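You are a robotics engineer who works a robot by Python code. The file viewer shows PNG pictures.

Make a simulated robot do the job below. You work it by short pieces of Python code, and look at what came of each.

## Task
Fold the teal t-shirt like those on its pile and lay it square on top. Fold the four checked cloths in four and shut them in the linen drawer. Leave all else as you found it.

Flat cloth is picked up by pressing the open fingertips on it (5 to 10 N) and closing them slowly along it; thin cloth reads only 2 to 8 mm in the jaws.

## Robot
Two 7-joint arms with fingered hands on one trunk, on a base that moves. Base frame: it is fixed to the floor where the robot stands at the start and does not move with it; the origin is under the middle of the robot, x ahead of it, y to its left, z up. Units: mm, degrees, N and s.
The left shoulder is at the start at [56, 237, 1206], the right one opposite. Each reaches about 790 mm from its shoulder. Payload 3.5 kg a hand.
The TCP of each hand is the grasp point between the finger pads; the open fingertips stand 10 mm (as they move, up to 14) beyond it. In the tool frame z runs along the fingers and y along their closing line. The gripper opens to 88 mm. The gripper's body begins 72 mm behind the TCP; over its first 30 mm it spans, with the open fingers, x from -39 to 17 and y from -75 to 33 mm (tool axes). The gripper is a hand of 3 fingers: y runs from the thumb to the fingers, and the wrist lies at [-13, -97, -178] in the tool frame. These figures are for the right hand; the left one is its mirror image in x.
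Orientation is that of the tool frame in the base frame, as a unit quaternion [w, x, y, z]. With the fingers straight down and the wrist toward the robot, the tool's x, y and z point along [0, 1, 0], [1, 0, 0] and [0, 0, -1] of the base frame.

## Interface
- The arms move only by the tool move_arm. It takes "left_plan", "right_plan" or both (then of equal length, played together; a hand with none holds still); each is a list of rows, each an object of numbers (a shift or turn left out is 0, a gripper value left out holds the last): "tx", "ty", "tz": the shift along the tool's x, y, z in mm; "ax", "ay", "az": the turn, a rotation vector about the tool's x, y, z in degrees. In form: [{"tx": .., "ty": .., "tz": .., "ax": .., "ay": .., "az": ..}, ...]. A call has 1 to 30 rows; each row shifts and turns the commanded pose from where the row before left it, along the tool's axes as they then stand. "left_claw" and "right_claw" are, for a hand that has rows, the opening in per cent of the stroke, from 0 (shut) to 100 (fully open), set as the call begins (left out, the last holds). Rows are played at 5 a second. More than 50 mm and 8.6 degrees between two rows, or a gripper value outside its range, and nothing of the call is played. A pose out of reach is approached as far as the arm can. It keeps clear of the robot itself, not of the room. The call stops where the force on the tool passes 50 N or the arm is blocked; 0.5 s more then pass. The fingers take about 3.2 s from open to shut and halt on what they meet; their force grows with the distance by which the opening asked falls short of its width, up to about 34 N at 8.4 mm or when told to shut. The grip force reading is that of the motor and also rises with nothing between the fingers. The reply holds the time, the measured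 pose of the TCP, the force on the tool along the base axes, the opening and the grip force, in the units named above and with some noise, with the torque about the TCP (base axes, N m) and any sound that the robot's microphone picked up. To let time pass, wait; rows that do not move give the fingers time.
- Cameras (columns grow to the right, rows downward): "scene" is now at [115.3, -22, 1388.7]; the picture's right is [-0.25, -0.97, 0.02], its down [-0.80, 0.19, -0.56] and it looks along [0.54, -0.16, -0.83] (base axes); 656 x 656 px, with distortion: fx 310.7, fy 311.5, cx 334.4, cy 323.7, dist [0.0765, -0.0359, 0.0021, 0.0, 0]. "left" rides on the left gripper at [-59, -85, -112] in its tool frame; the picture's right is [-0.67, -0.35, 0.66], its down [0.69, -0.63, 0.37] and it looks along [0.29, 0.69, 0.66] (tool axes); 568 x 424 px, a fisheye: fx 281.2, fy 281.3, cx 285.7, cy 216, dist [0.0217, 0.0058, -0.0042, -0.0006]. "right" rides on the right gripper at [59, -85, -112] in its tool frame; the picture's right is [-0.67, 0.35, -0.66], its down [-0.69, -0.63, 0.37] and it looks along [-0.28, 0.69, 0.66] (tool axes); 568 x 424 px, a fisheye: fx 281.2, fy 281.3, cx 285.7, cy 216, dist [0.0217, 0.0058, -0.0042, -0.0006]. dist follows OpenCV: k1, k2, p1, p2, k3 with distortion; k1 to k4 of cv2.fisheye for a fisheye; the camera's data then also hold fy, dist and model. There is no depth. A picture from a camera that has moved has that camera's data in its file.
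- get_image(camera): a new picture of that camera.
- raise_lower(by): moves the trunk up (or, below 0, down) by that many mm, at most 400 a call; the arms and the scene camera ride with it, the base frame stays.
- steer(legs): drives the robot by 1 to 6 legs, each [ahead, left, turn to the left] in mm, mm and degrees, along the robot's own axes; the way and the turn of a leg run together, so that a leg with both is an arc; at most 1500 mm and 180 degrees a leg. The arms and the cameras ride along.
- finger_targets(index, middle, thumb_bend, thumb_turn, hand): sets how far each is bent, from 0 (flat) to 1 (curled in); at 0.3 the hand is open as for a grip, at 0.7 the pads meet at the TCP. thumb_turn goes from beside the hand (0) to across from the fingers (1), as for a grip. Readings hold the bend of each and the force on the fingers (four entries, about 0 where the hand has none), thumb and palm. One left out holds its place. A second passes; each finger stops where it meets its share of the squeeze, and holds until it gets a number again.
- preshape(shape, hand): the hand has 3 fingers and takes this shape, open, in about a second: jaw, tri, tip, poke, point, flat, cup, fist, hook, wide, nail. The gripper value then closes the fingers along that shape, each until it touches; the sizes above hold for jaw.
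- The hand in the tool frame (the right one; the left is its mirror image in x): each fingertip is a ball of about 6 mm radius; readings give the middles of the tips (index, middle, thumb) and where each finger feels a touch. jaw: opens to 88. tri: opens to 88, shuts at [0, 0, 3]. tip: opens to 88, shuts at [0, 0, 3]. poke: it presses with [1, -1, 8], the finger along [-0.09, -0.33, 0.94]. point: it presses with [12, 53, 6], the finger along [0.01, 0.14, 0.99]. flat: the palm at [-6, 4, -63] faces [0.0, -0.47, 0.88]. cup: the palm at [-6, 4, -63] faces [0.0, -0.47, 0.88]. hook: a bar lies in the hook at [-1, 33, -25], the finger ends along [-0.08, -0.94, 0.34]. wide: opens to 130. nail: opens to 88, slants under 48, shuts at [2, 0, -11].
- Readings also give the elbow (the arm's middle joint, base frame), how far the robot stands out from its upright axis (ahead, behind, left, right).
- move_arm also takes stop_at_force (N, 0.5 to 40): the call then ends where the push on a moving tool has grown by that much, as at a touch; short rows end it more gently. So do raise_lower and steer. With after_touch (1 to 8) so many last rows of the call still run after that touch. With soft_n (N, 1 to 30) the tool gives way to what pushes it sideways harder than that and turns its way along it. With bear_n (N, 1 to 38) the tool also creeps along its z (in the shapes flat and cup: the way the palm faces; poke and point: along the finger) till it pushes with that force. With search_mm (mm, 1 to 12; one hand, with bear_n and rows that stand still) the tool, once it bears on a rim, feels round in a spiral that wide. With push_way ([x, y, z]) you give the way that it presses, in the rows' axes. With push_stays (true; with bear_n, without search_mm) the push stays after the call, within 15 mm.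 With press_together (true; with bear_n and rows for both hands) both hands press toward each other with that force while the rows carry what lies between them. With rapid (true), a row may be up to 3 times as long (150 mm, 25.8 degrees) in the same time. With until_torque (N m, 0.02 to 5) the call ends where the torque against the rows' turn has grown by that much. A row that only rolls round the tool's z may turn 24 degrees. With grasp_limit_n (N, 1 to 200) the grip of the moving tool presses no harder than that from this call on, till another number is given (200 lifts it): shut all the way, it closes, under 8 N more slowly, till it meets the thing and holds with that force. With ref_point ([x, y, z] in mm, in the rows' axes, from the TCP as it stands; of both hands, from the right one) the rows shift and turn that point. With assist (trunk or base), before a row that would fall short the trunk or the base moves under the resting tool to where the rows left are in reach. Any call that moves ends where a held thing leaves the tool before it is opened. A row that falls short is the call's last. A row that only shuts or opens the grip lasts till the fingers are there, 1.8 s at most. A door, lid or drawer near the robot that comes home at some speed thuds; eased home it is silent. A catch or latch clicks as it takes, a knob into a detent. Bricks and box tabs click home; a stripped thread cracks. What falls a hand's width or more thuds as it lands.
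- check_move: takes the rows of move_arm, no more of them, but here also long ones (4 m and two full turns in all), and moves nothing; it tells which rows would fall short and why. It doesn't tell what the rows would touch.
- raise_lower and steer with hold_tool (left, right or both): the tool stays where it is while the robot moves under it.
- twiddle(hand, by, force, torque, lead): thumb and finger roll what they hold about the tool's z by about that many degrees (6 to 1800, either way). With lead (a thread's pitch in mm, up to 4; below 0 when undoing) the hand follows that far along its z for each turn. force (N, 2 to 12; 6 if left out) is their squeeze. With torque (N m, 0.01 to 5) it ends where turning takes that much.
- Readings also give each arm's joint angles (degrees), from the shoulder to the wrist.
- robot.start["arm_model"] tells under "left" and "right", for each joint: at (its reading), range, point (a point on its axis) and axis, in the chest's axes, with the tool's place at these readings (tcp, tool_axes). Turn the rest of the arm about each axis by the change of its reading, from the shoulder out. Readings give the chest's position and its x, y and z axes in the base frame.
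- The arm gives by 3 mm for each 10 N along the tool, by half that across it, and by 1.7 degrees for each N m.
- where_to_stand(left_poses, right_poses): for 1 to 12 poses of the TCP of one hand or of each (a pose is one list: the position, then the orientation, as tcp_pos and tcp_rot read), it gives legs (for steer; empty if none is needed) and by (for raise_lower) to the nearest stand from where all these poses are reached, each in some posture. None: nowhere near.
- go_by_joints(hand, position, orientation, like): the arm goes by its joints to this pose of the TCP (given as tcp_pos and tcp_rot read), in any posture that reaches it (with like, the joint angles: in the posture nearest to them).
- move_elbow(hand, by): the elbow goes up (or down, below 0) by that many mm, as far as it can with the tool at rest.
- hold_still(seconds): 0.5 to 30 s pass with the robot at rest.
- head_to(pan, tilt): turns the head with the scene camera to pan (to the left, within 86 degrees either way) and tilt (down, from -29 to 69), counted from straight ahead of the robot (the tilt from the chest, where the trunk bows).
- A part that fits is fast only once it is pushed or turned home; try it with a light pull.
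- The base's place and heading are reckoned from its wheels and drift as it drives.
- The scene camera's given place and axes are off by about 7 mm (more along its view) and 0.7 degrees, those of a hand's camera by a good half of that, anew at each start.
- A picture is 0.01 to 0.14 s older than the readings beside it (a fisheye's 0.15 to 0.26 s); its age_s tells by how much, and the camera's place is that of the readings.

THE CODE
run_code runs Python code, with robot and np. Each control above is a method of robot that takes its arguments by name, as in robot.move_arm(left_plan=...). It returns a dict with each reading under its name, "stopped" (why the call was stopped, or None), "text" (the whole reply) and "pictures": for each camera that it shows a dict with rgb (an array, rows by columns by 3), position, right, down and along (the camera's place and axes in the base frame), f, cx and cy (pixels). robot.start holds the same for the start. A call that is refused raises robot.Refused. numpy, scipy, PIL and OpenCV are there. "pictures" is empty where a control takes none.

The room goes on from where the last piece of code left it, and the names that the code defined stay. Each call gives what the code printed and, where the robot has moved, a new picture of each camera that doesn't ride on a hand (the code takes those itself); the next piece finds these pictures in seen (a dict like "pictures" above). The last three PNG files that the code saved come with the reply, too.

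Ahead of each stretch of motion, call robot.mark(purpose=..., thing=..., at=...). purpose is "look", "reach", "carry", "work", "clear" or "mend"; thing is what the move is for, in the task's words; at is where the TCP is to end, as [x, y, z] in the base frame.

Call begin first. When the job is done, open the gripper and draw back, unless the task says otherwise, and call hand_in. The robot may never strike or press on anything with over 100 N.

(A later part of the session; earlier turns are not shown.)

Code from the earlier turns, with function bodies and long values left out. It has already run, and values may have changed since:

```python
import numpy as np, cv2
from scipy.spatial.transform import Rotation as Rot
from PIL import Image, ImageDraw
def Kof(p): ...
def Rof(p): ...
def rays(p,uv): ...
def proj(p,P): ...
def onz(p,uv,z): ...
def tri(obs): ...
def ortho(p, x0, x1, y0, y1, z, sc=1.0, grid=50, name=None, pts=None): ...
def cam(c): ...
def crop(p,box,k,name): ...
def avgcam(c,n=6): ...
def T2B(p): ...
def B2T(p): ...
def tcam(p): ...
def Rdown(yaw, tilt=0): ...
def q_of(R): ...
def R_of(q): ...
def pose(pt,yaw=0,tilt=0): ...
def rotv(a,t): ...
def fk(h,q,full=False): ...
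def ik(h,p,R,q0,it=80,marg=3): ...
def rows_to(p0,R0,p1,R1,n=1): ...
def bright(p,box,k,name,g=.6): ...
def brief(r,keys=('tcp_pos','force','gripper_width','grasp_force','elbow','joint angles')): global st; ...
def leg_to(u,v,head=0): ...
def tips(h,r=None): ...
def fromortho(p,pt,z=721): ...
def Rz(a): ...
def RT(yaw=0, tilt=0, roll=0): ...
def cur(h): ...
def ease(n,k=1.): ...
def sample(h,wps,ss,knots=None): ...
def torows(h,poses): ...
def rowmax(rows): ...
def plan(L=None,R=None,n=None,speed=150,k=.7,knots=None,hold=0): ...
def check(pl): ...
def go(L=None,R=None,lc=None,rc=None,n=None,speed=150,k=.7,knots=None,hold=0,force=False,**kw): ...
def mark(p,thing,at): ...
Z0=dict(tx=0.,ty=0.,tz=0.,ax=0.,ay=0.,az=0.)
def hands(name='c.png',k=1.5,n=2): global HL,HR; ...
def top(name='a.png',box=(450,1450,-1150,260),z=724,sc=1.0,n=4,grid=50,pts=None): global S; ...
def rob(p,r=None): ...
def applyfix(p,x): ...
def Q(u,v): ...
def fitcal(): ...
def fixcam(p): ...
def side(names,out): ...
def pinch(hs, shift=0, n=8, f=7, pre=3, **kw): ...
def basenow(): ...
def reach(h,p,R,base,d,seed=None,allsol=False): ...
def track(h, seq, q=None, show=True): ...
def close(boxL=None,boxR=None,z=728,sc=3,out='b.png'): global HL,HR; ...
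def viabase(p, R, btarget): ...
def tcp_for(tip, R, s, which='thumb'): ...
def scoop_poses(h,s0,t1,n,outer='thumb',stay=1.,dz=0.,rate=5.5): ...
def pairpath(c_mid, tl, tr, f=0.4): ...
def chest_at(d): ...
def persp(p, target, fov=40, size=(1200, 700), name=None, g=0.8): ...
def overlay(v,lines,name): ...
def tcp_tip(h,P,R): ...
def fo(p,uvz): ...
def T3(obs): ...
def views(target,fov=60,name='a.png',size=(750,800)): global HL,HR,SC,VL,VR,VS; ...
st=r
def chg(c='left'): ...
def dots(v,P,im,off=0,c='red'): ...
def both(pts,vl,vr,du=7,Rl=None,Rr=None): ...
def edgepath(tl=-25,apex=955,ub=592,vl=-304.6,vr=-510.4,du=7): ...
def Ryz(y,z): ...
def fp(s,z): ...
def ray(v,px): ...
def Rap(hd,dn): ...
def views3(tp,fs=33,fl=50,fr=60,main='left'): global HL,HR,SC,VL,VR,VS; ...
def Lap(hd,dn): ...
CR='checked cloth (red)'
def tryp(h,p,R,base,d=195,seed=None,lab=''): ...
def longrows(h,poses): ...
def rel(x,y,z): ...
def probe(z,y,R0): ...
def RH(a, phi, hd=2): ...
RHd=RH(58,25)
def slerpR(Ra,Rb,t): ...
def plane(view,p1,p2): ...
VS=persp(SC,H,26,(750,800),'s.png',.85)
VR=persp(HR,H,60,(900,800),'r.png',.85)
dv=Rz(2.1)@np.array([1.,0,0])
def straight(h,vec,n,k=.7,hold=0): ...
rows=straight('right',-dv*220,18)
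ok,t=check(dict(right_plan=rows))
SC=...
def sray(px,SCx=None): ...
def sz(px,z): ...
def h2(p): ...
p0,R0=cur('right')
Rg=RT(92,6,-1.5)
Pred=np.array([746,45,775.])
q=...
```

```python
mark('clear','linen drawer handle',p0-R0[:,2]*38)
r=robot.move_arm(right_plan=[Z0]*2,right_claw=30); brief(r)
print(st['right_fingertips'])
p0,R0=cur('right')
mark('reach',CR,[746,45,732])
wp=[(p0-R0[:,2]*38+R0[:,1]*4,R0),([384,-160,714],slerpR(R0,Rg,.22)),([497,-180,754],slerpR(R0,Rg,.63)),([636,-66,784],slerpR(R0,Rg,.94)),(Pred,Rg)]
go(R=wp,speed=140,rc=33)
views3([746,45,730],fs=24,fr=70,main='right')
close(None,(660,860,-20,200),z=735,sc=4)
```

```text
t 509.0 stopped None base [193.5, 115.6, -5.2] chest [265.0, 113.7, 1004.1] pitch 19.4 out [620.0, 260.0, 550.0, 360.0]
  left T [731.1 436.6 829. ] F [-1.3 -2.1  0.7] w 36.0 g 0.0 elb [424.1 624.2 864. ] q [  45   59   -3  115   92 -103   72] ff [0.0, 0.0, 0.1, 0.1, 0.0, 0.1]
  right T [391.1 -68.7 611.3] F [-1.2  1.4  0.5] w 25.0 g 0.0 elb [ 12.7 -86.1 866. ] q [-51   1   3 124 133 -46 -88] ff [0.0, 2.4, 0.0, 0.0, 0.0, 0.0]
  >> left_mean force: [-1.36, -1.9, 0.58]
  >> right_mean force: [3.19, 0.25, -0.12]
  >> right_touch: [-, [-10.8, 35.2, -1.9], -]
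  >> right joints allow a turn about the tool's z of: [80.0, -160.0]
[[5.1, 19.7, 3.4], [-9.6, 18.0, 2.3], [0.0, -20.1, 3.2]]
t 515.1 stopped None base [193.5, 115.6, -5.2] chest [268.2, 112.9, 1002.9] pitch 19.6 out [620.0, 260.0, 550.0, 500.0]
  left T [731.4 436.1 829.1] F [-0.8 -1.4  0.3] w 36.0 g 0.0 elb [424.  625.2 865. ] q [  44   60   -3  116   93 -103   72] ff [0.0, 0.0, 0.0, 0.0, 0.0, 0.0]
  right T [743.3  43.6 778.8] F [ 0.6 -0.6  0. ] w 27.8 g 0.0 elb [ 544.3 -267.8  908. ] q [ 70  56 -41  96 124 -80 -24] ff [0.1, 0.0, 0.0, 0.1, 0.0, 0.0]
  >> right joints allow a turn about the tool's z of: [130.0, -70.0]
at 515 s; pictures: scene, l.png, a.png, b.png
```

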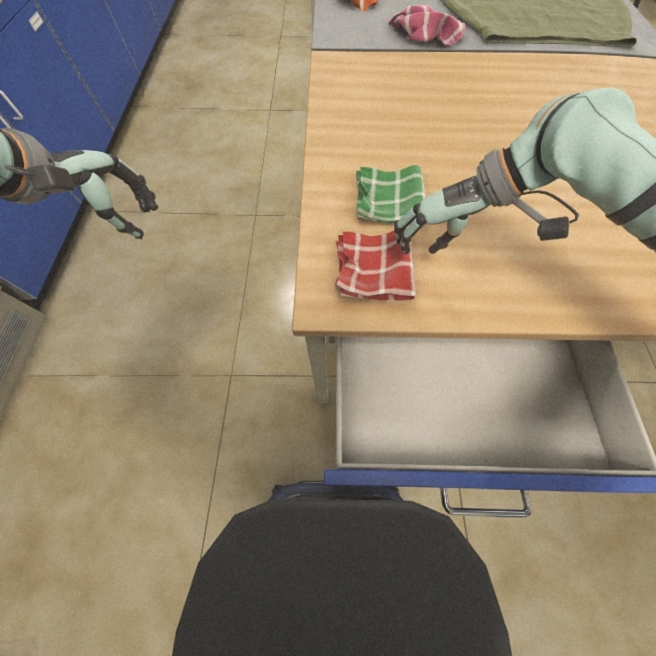

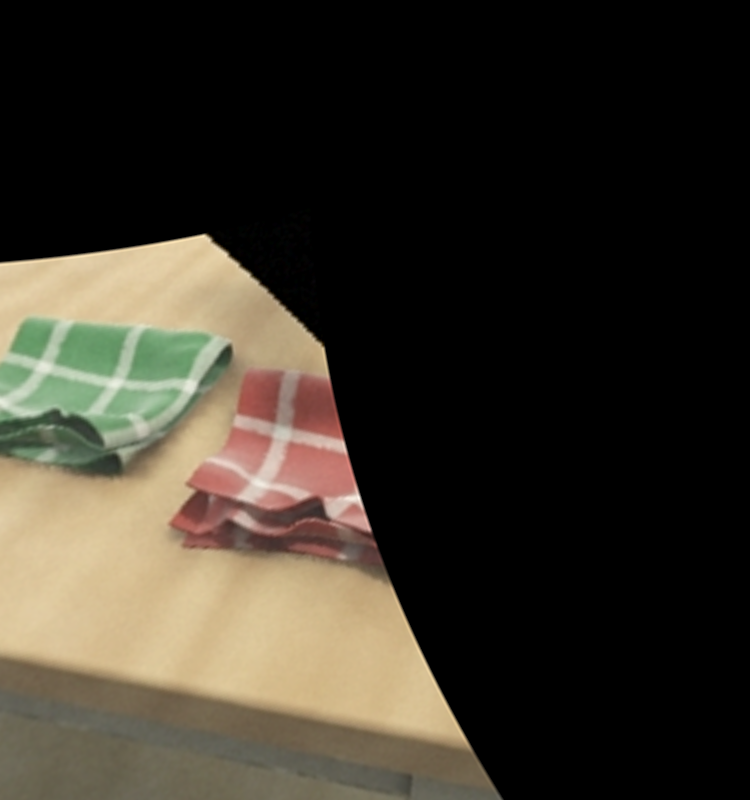

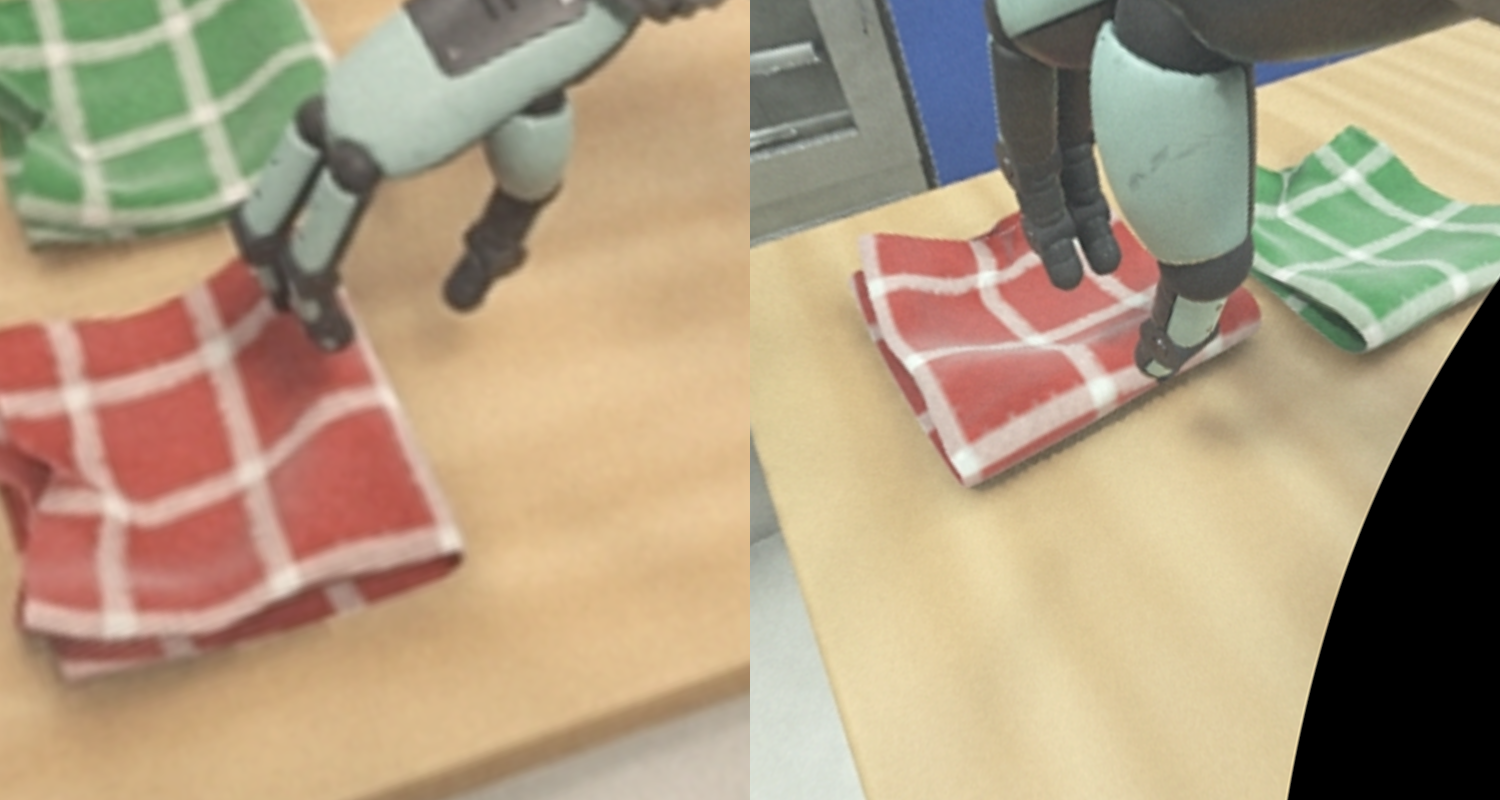

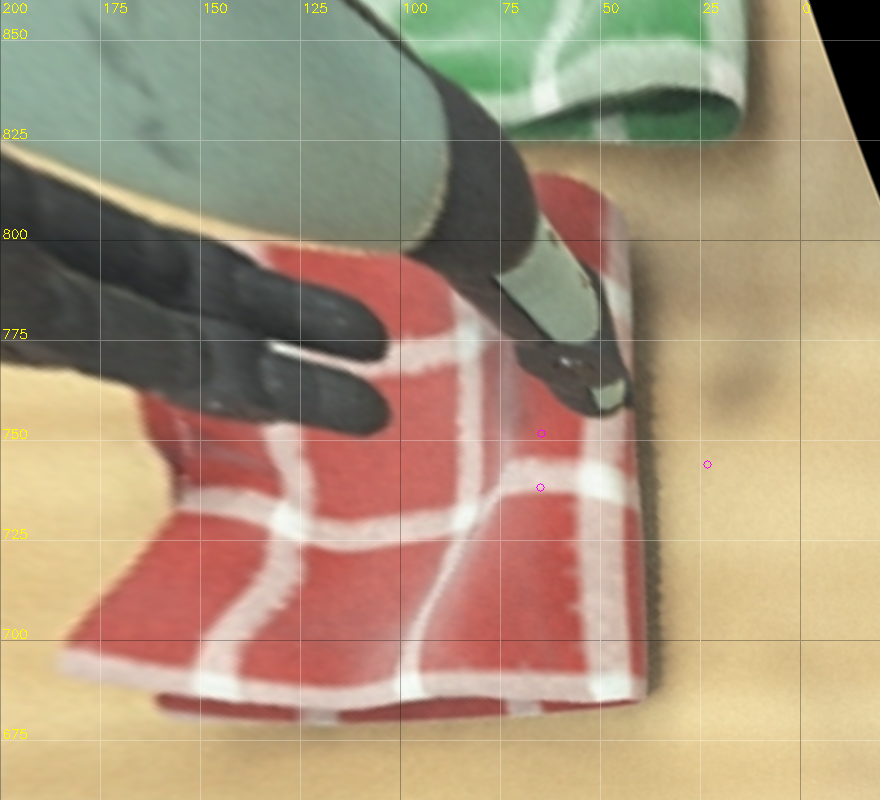

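```python
Rg=RT(91.5,6,-1.5)
mark('reach',CR,[746,46,732])
go(R=[([746,45,752],Rg),([746,46,735],Rg)],n=5)
mark('work',CR,[746,43,731])
pinch(['right'],shift=-4,n=7,f=7,pre=3,grasp_limit_n=9)
print(st['right_fingertips'])
p,R=cur('right')
mark('carry',CR,[535,100,740])
go(R=[([p[0],p[1]+8,p[2]+55],Rg)],n=5)
views3([746,60,755],fs=24,fr=70,main='right')
```

```text
t 516.4 stopped None base [193.5, 115.6, -5.2] chest [268.2, 112.9, 1002.9] pitch 19.6 out [630.0, 260.0, 550.0, 490.0]
  left T [731.5 436.2 829.1] F [-0.8 -1.5  0.3] w 36.0 g 0.0 elb [424.  625.2 865. ] q [  44   60   -3  116   93 -103   72] ff [0.0, 0.0, 0.0, 0.0, 0.0, 0.0]
  right T [746.5  46.4 734.9] F [2.9 0.4 0.3] w 27.8 g 0.0 elb [ 539.2 -259.3  884. ] q [ 66  53 -42  92 120 -77 -28] ff [0.0, 0.0, 0.0, 0.0, 0.0, 0.1]
  >> right joints allow a turn about the tool's z of: [130.0, -210.0]
t 517.2 stopped None base [193.5, 115.6, -5.2] chest [267.1, 113.1, 1003.3] pitch 19.5 out [630.0, 260.0, 550.0, 490.0]
  left T [730.8 436.2 829.6] F [-1.1 -1.8 -0.5] w 36.0 g 0.1 elb [424.  625.2 865. ] q [  44   60   -3  116   93 -103   72] ff [0.0, 0.1, 0.1, 0.0, 0.0, 0.0]
  right T [746.2  46.9 732.3] F [ 3.3 -0.6  8.6] w 28.3 g 0.2 elb [ 539.1 -258.4  882. ] q [ 66  53 -42  92 120 -77 -28] ff [0.0, 0.0, 0.0, 0.1, 8.2, 0.1]
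  >> left_mean force: [-1.16, -1.44, -0.03]
  >> right_mean force: [2.98, -0.27, 2.78]
  >> right_touch: [-, -, [3.1, -24.1, 9.5]]
  >> right joints allow a turn about the tool's z of: [130.0, -210.0]
t 520.4 stopped None base [193.5, 115.6, -5.2] chest [267.2, 113.5, 1003.1] pitch 19.5 out [630.0, 260.0, 550.0, 490.0]
  left T [731.  436.6 829.2] F [-0.2 -1.2 -0.2] w 36.0 g 0.0 elb [424.  625.2 865. ] q [  44   60   -3  116   93 -103   72] ff [0.0, 0.1, 0.0, 0.0, 0.0, 0.0]
  right T [746.5  44.6 732. ] F [2.1 2.8 7.4] w 0.0 g 9.4 elb [ 538.2 -259.5  882. ] q [ 65  53 -42  92 120 -77 -29] ff [0.0, 0.0, 0.1, 0.0, 0.0, 0.1]
  >> right joints allow a turn about the tool's z of: [130.0, -210.0]
[[4.6, 3.2, 4.2], [-9.5, 2.2, 4.0], [-0.2, -10.3, 3.7]]
t 521.7 stopped None base [193.5, 115.6, -5.2] chest [268.1, 113.0, 1003.0] pitch 19.6 out [630.0, 260.0, 550.0, 490.0]
  left T [731.4 436.2 829.3] F [-1.2  0.4 -0.5] w 36.0 g 0.0 elb [424.  625.2 865. ] q [  44   60   -3  116   93 -103   72] ff [0.1, 0.0, 0.0, 0.1, 0.1, 0.1]
  right T [746.5  50.7 783.5] F [ 1.8  0.7 -0.5] w 0.0 g 9.5 elb [ 549.5 -261.1  910. ] q [ 71  55 -42  95 124 -80 -22] ff [0.0, 0.0, 0.0, 0.1, 0.0, 0.1]
  >> right joints allow a turn about the tool's z of: [130.0, -70.0]
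at 522 s; pictures: scene, l.png, a.png
```

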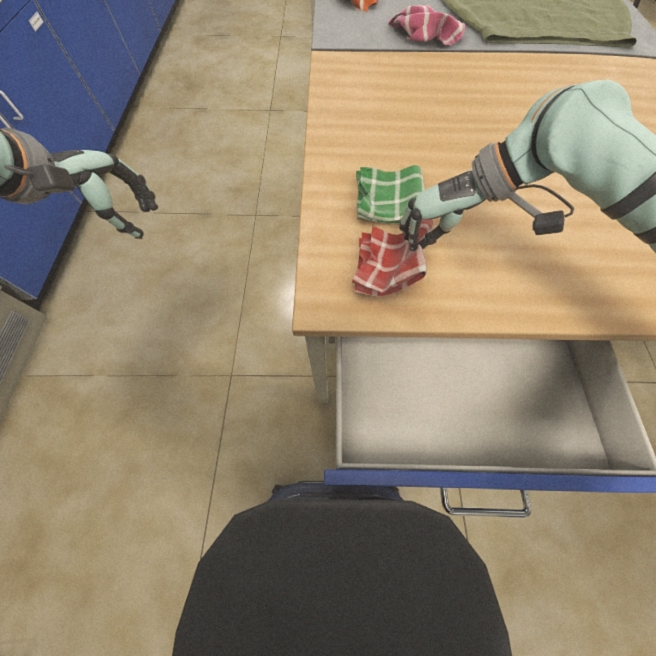

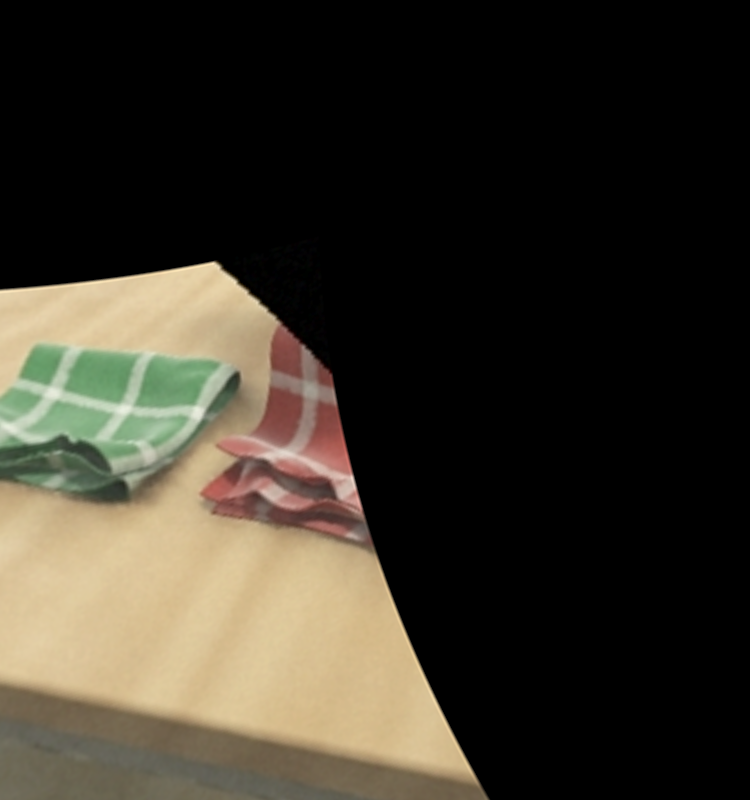

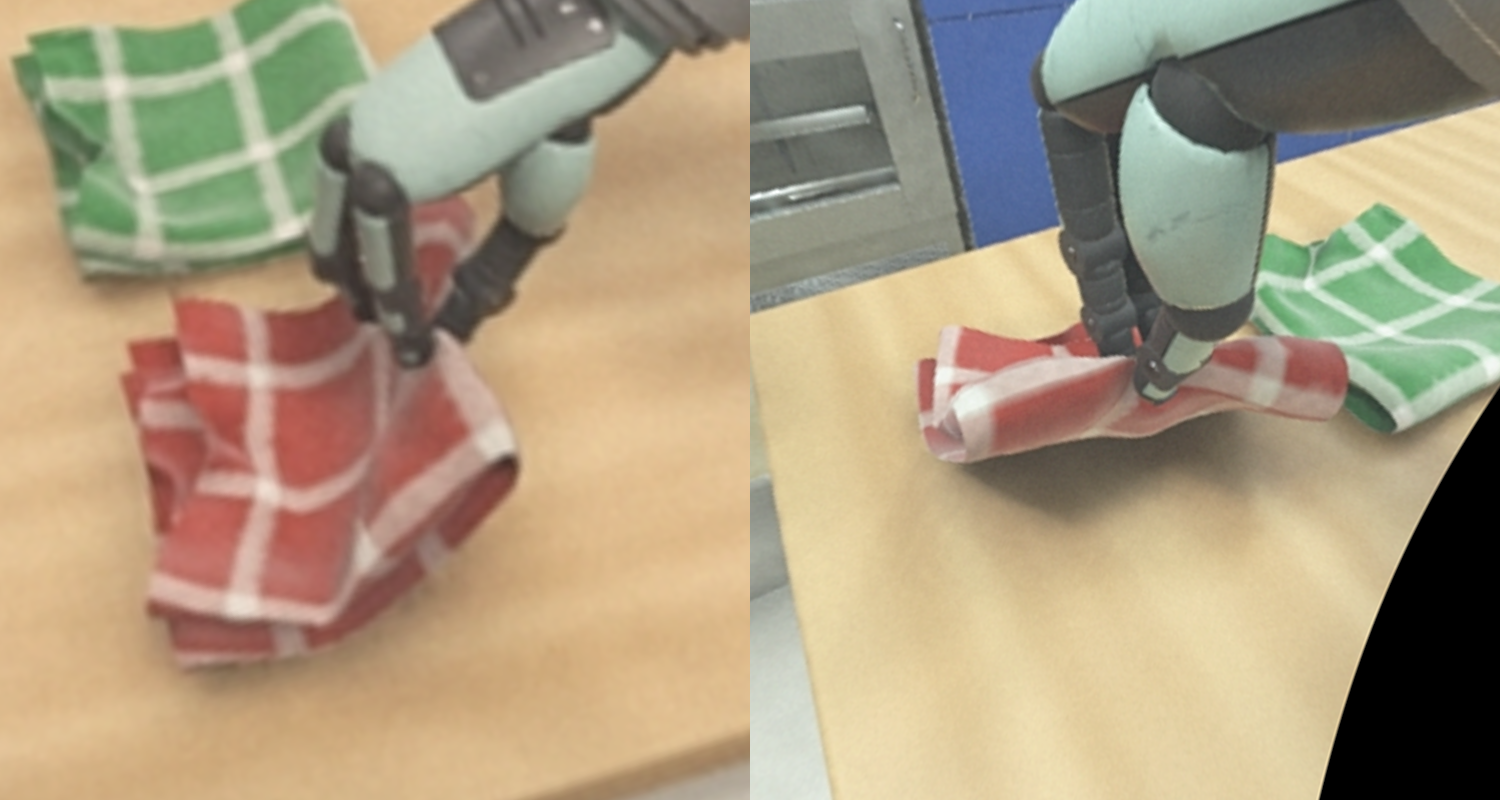

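```python
Rc=RT(92,4,0)
wp=[([742,78,835],Rg),([715,95,872],Rc),([620,100,872],Rc),([540,100,850],Rc)]
pl=plan(R=wp,speed=110); print(len(pl['right_plan']),check(pl))
ss=sample('right',wp,np.linspace(0,1,7),None)
q=track('right',[None]+[(p,Rr,basenow(),195) for p,Rr in ss[1:]]+[(np.array([535,100,740.]),Rc,basenow(),195),(np.array([535,0,625.]),Rc,basenow(),195)])
```

```text
14 (True, 'every row is in reach')
right [743.7  72.5 824. ] err 0.2 q [ 77  53 -43  94 125 -82 -17] elb [ 564.3 -248.2  929.4]
right [728.5  90.4 863.5] err 0.1 q [ 83  54 -45  97 128 -84  -9] elb [ 575.1 -240.4  954.9]
right [691.5  97.4 872. ] err 0.0 q [ 84  56 -45 105 127 -83  -3] elb [ 570.5 -250.1  962.1]
right [636.1  99.8 872. ] err 0.1 q [ 82  60 -45 119 123 -78   5] elb [ 558.2 -268.6  964.7]
right [586.7 100.  867.2] err 0.1 q [ 80  63 -45 130 118 -75  13] elb [ 548.5 -281.3  966.1]
right [540. 100. 850.] err 0.1 q [ 77  64 -46 140 111 -72  21] elb [ 541.  -288.7  958.7]
right [535. 100. 740.] err 0.0 q [ 60  58 -53 137  90 -68  12] elb [ 508.7 -290.9  879.4]
right [535.   0. 625.] err 0.0 q [ 37  69 -51 127  92 -50 -27] elb [ 416.8 -349.9  874. ]
at 522 s; pictures: scene
```

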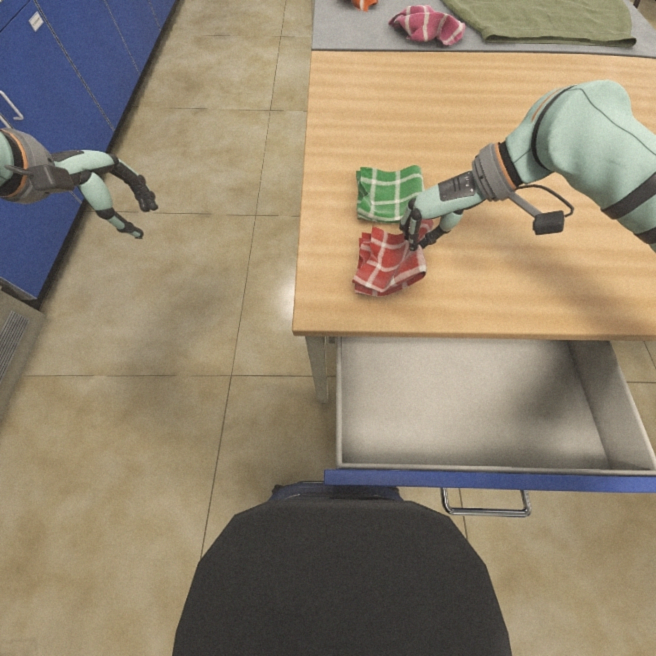

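```python
wp=[([742,76,835],Rg),([715,88,872],Rc),([620,85,872],Rc),([538,80,835],Rc)]
go(R=wp,speed=100,hold=1)
views3([536,85,760],fs=40,fr=80,main='right')
hands('c.png')
```

```text
t 525.5 stopped None base [193.5, 115.6, -5.2] chest [267.7, 113.0, 1003.0] pitch 19.6 out [620.0, 260.0, 550.0, 530.0]
  left T [731.5 436.2 829.1] F [-1.6 -0.1 -0.8] w 36.0 g 0.1 elb [424.  625.2 865. ] q [  44   60   -3  116   93 -103   72] ff [0.1, 0.0, 0.0, 0.1, 0.0, 0.1]
  right T [537.8  79.  834.8] F [2.2 0.2 0.5] w 0.0 g 9.1 elb [ 519.3 -310.2  957. ] q [ 72  70 -43 143 111 -70  16] ff [0.1, 0.1, 0.0, 0.0, 0.0, 0.1]
  >> right joints allow a turn about the tool's z of: [0.0, -90.0]
at 526 s; pictures: scene, l.png, a.png, c.png
```

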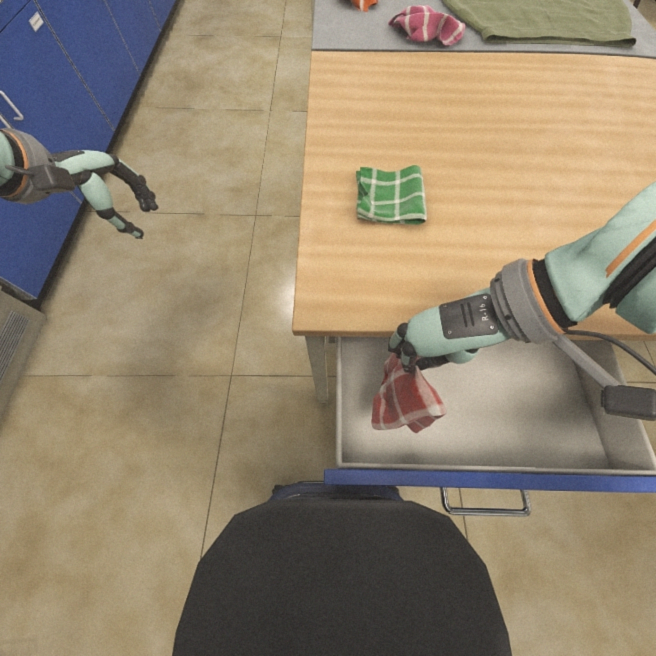

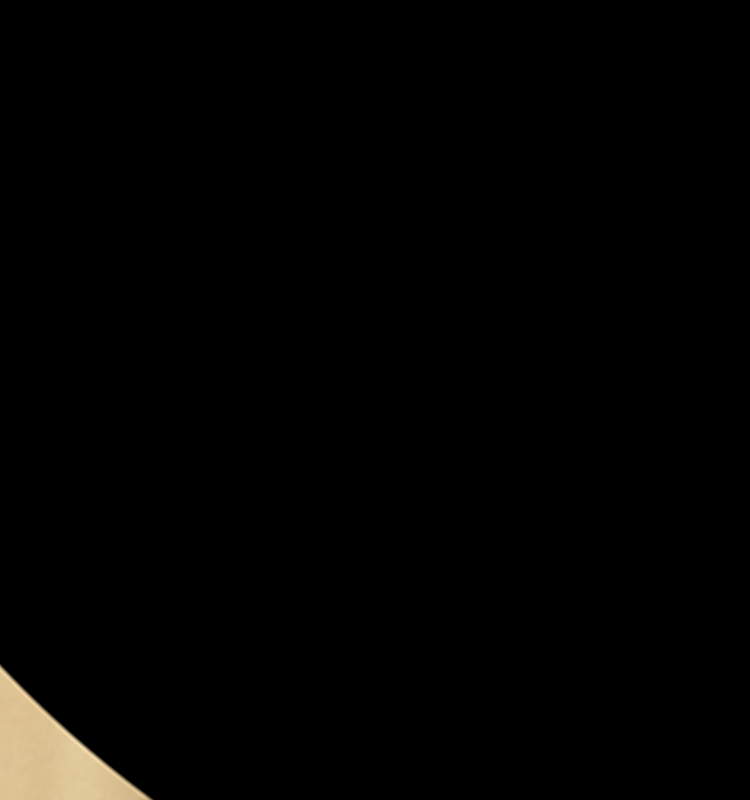

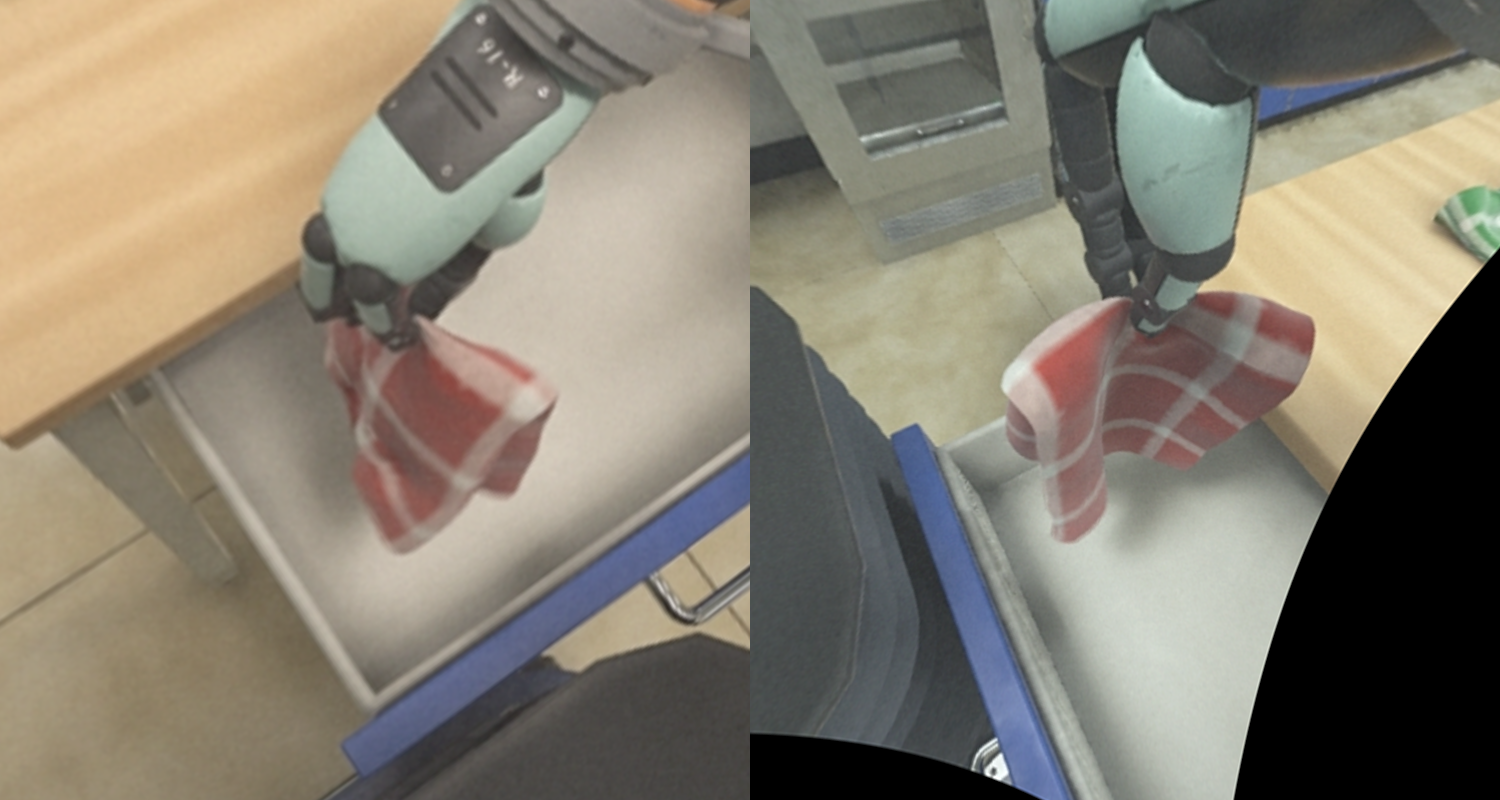

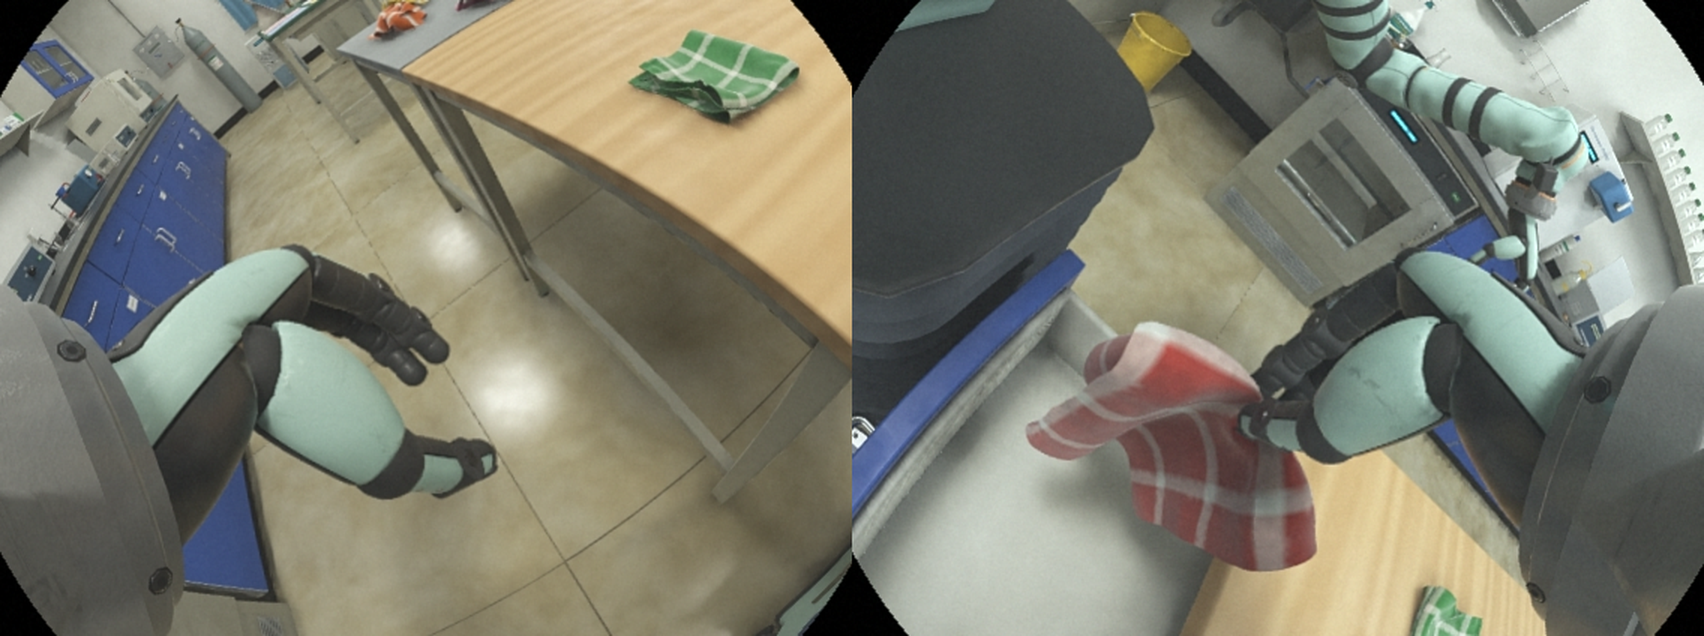

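```python
print('closed corner'); T3([(VS,(545,395)),(VR,(1012-750,385))])
print('bottom-half near corner'); T3([(VS,(512,494)),(VR,(1066-750,541))])
print('top-half near corner'); T3([(VS,(400,552)),(VR,(1028-750,456))])
for px in [(1190,467),(1310,330),(1110,452)]:
    o,d=ray(VR,(px[0]-750,px[1])); print(px,[np.round(o+d*(z-o[2])/d[2]) for z in (700,720,740,820)])
print('drawer floor corner'); T3([(VS,(372,690)),(VR,(945-750,448))])
o,d=ray(VR,(985-750,487)); print([np.round(o+d*(z-o[2])/d[2]) for z in (590,600,610)])
```

```text
closed corner
[485.5  52.9 848.2] [1.3 1.3]
bottom-half near corner
[481.6  49.6 717.2] [2.7 2.7]
top-half near corner
[484.4 104.5 712.5] [0.6 0.6]
(1190, 467) [array([565.,  60., 700.]), array([558.,  54., 720.]), array([551.,  47., 740.]), array([524.,  22., 820.])]
(1310, 330) [array([697., 108., 700.]), array([679.,  98., 720.]), array([661.,  87., 740.]), array([590.,  46., 820.])]
(1110, 452) [array([529.,  91., 700.]), array([525.,  82., 720.]), array([521.,  73., 740.]), array([505.,  38., 820.])]
drawer floor corner
[441.7 145.1 691.2] [0.4 0.4]
[array([445., 160., 590.]), array([446., 155., 600.]), array([447., 150., 610.])]
at 526 s; pictures: none, as the robot has not moved
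```

```python
Rl=RT(92,6,0)
mark('carry',CR,[537,-36,628])
wp=[([534,110,785],Rc),([533,116,742],Rc),([534,88,728],Rc),([535,48,719],Rl),([536,10,693],Rl),([537,-18,660],Rl)]
go(R=wp,speed=80)
views3([536,40,620],fs=30,fr=85,main='right')
```

```text
t 530.0 stopped None base [193.5, 115.6, -5.2] chest [267.1, 112.6, 1003.5] pitch 19.5 out [620.0, 260.0, 550.0, 580.0]
  left T [731.4 435.8 829.2] F [-1.7 -0.2 -0.8] w 36.0 g 0.0 elb [424.  625.2 865. ] q [  44   60   -3  116   93 -103   72] ff [0.0, 0.1, 0.0, 0.1, 0.0, 0.1]
  right T [536.9 -17.7 659.3] F [1.8 0.2 1.4] w 0.0 g 9.0 elb [ 405.4 -366.7  912. ] q [ 34  78 -45 131 101 -47 -33] ff [0.1, 0.1, 0.1, 0.0, 0.0, 0.0]
  >> right joints allow a turn about the tool's z of: [50.0, -220.0]
at 530 s; pictures: scene, l.png, a.png
```

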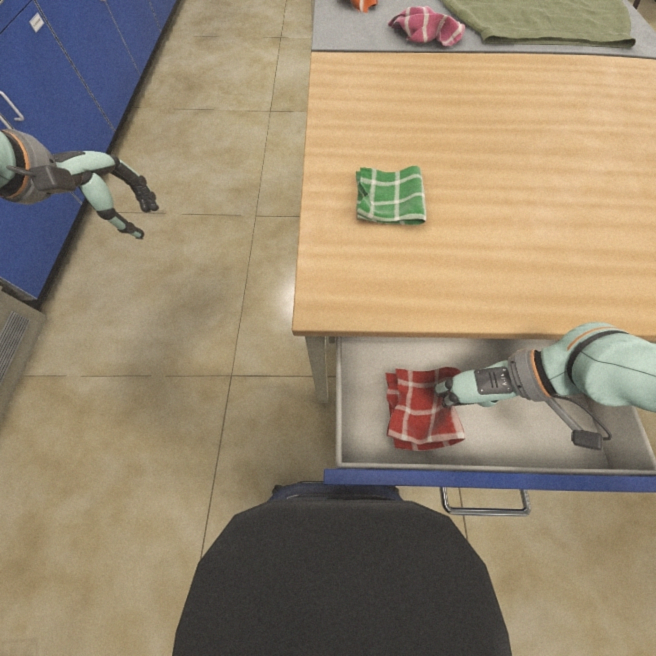

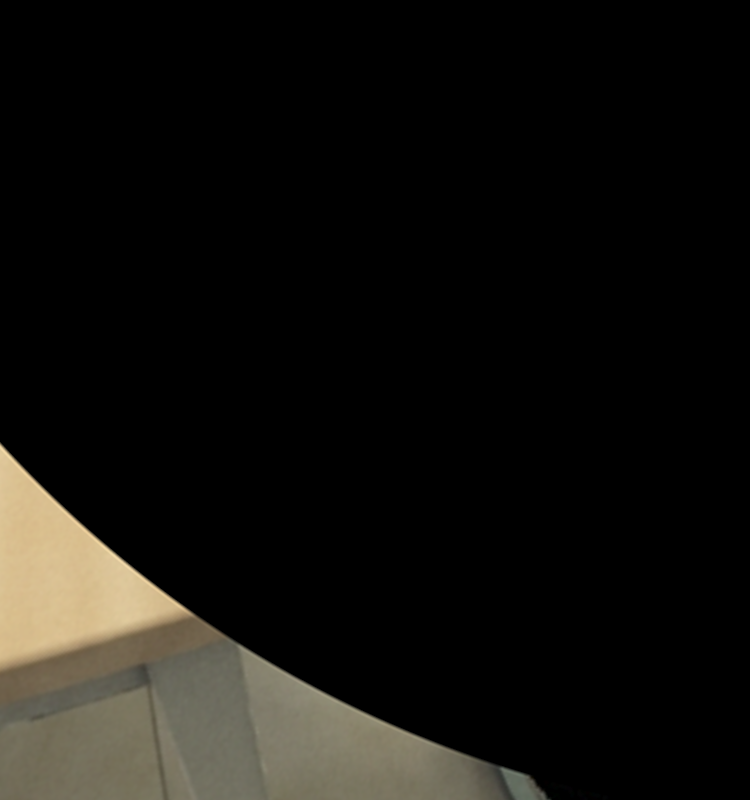

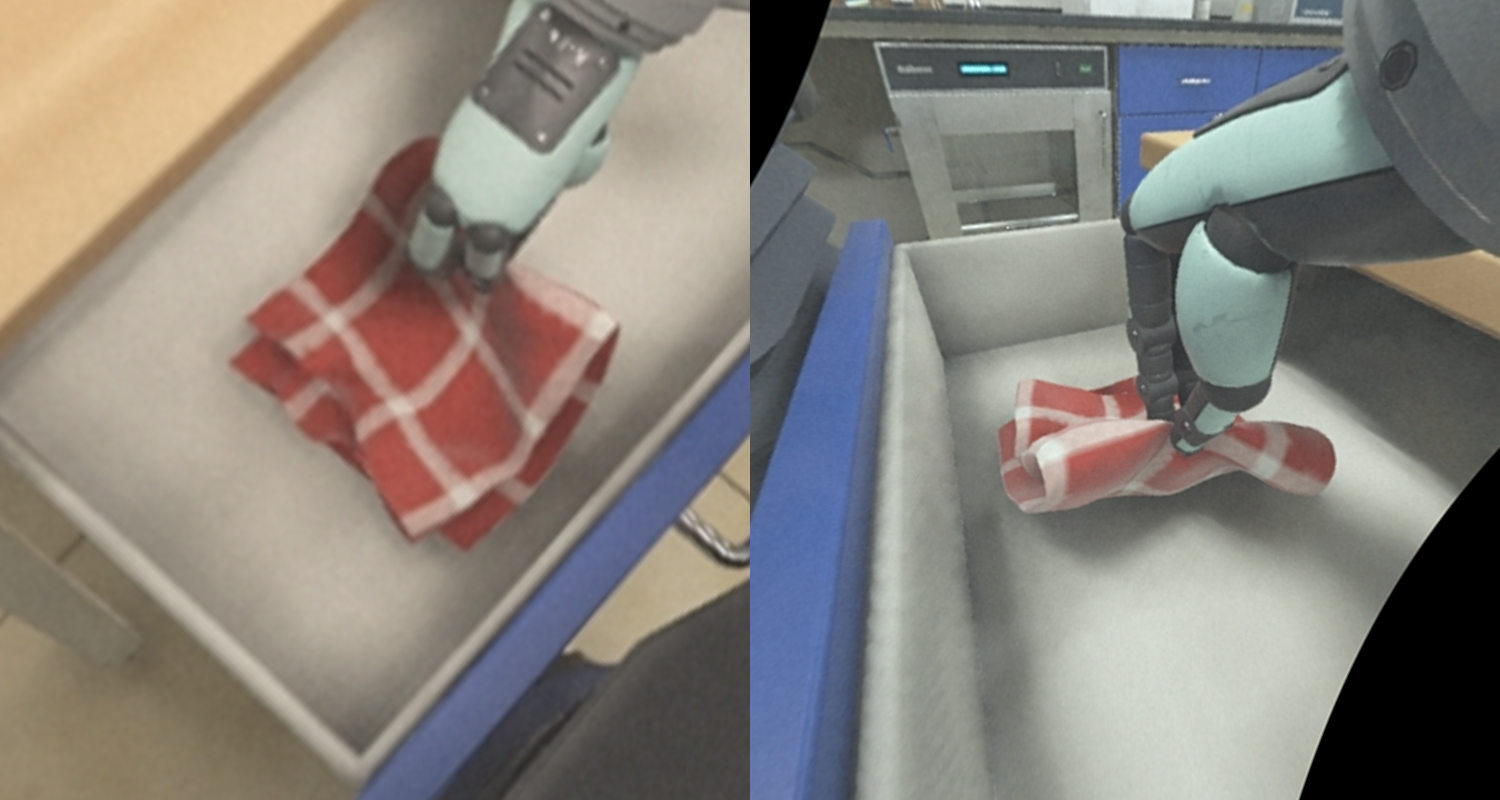

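```python
print('top near corner'); T3([(VS,(408,533)),(VR,(1020-750,380))])
print('bottom near corner'); T3([(VS,(465,548)),(VR,(1001-750,428))])
print('rim corner'); T3([(VS,(362,755)),(VR,(905-750,248))])
o,d=ray(VR,(946-750,358)); print([np.round(o+d*(z-o[2])/d[2]) for z in (600,610,620)])
o,d=ray(VR,(1120-750,324)); print([np.round(o+d*(z-o[2])/d[2]) for z in (600,610,620)])
ortho(tcam(SC),420,660,-120,180,615,sc=4,grid=25,name='b.png')
```

```text
top near corner
[486.8  70.3 624.6] [1. 1.]
bottom near corner
[469.9  55.8 606.1] [0.5 0.5]
rim corner
[440.3 143.8 676.7] [0.8 0.8]
[array([442., 146., 600.]), array([445., 130., 610.]), array([447., 113., 620.])]
[array([571., 149., 600.]), array([565., 133., 610.]), array([560., 116., 620.])]
at 530 s; pictures: b.png
```

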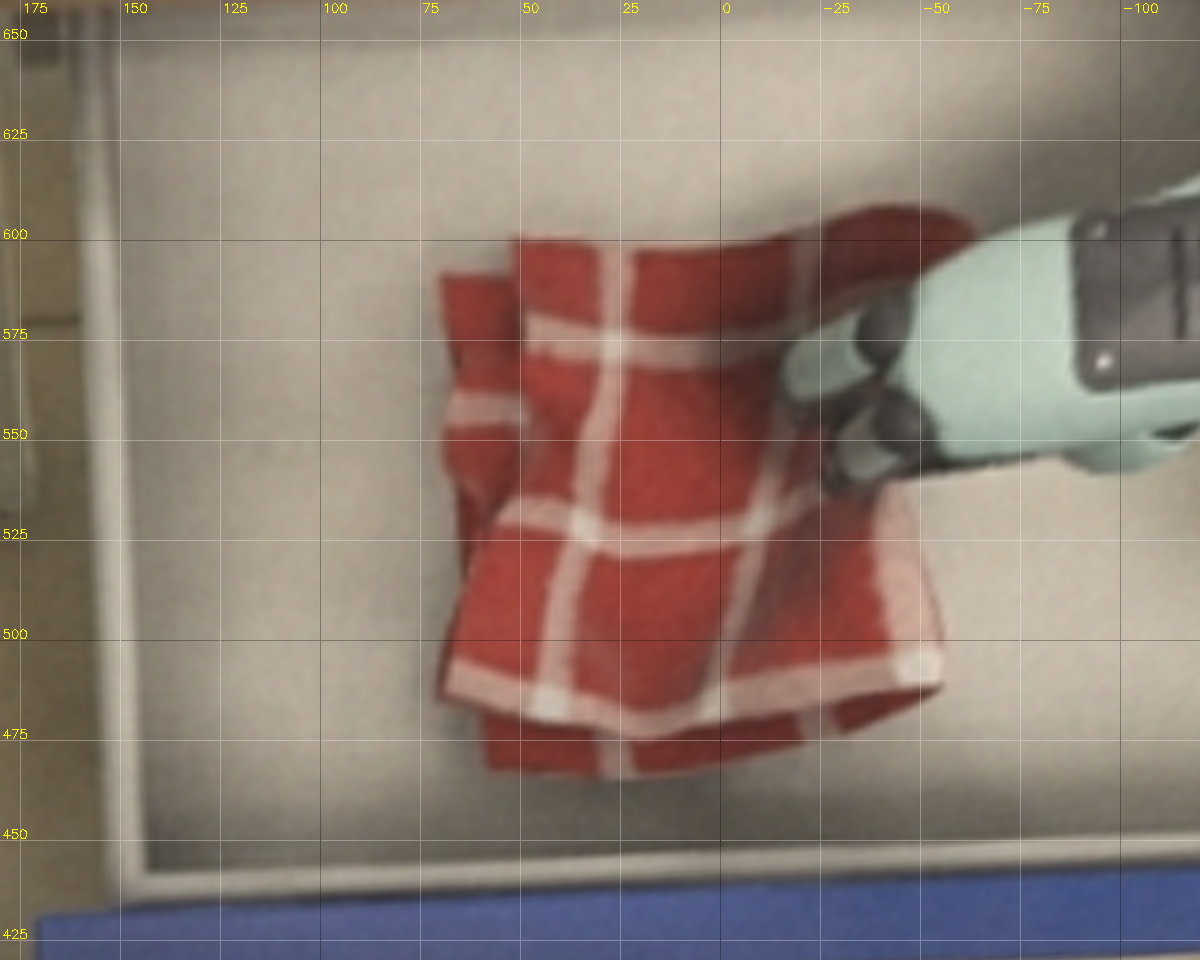

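```python
Rl2=RT(92,12,0)
go(R=[([537,-31,640],Rl),([538,-39,621],Rl2)],n=5)
mark('clear',CR,[538,-50,690])
r=robot.move_arm(right_plan=[Z0]*2,right_claw=33); brief(r)
go(R=[([538,-43,650],Rl2),([538,-50,690],Rl)],n=5)
views3([536,10,615],fs=24,fr=70,main='right')
ortho(tcam(SC),420,660,-120,180,612,sc=4,grid=25,name='b.png')
```

```text
t 531.4 stopped None base [193.5, 115.6, -5.2] chest [266.9, 112.5, 1003.5] pitch 19.5 out [620.0, 260.0, 550.0, 590.0]
  left T [731.4 435.7 829.3] F [-1.6 -0.2 -0.5] w 36.0 g 0.0 elb [424.  625.2 865. ] q [  44   60   -3  116   93 -103   72] ff [0.1, 0.0, 0.1, 0.0, 0.1, 0.1]
  right T [538.9 -39.1 621. ] F [2.6 2.  1.4] w 0.0 g 8.8 elb [ 380.5 -368.8  893. ] q [ 26  75 -42 121 116 -44 -57] ff [0.0, 0.1, 0.0, 0.1, 0.0, 0.1]
  >> right joints allow a turn about the tool's z of: [20.0, -220.0]
t 532.7 stopped None base [193.5, 115.6, -5.2] chest [267.0, 112.6, 1003.5] pitch 19.5 out [620.0, 260.0, 550.0, 590.0]
  left T [731.4 435.8 829.2] F [-1.5 -0.2 -0.5] w 36.0 g 0.0 elb [424.  625.2 865. ] q [  44   60   -3  116   93 -103   72] ff [0.0, 0.0, 0.0, 0.1, 0.0, 0.0]
  right T [538.8 -39.2 621. ] F [2.8 2.  1.1] w 28.8 g 0.0 elb [ 380.5 -368.8  893. ] q [ 26  75 -42 122 115 -44 -57] ff [0.0, 0.1, 0.0, 0.1, 0.1, 0.0]
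  >> left_mean force: [-1.61, -0.03, -0.68]
  >> right_mean force: [2.89, 1.66, 1.23]
  >> right joints allow a turn about the tool's z of: [20.0, -220.0]
t 534.2 stopped None base [193.5, 115.6, -5.2] chest [267.1, 112.6, 1003.5] pitch 19.5 out [620.0, 260.0, 550.0, 600.0]
  left T [731.4 435.7 829.1] F [-1.7 -0.4 -0.6] w 36.0 g 0.0 elb [424.  625.2 865. ] q [  44   60   -3  116   93 -103   72] ff [0.0, 0.0, 0.1, 0.0, 0.0, 0.0]
  right T [537.2 -50.1 689.7] F [ 0.6 -0.9 -1.9] w 28.8 g 0.2 elb [ 390.2 -381.7  960. ] q [ 31  87 -39 133 114 -45 -42] ff [0.1, 0.0, 0.0, 0.0, 0.0, 0.0]
  >> right joints allow a turn about the tool's z of: [20.0, -190.0]
at 534 s; pictures: scene, l.png, a.png, b.png
```

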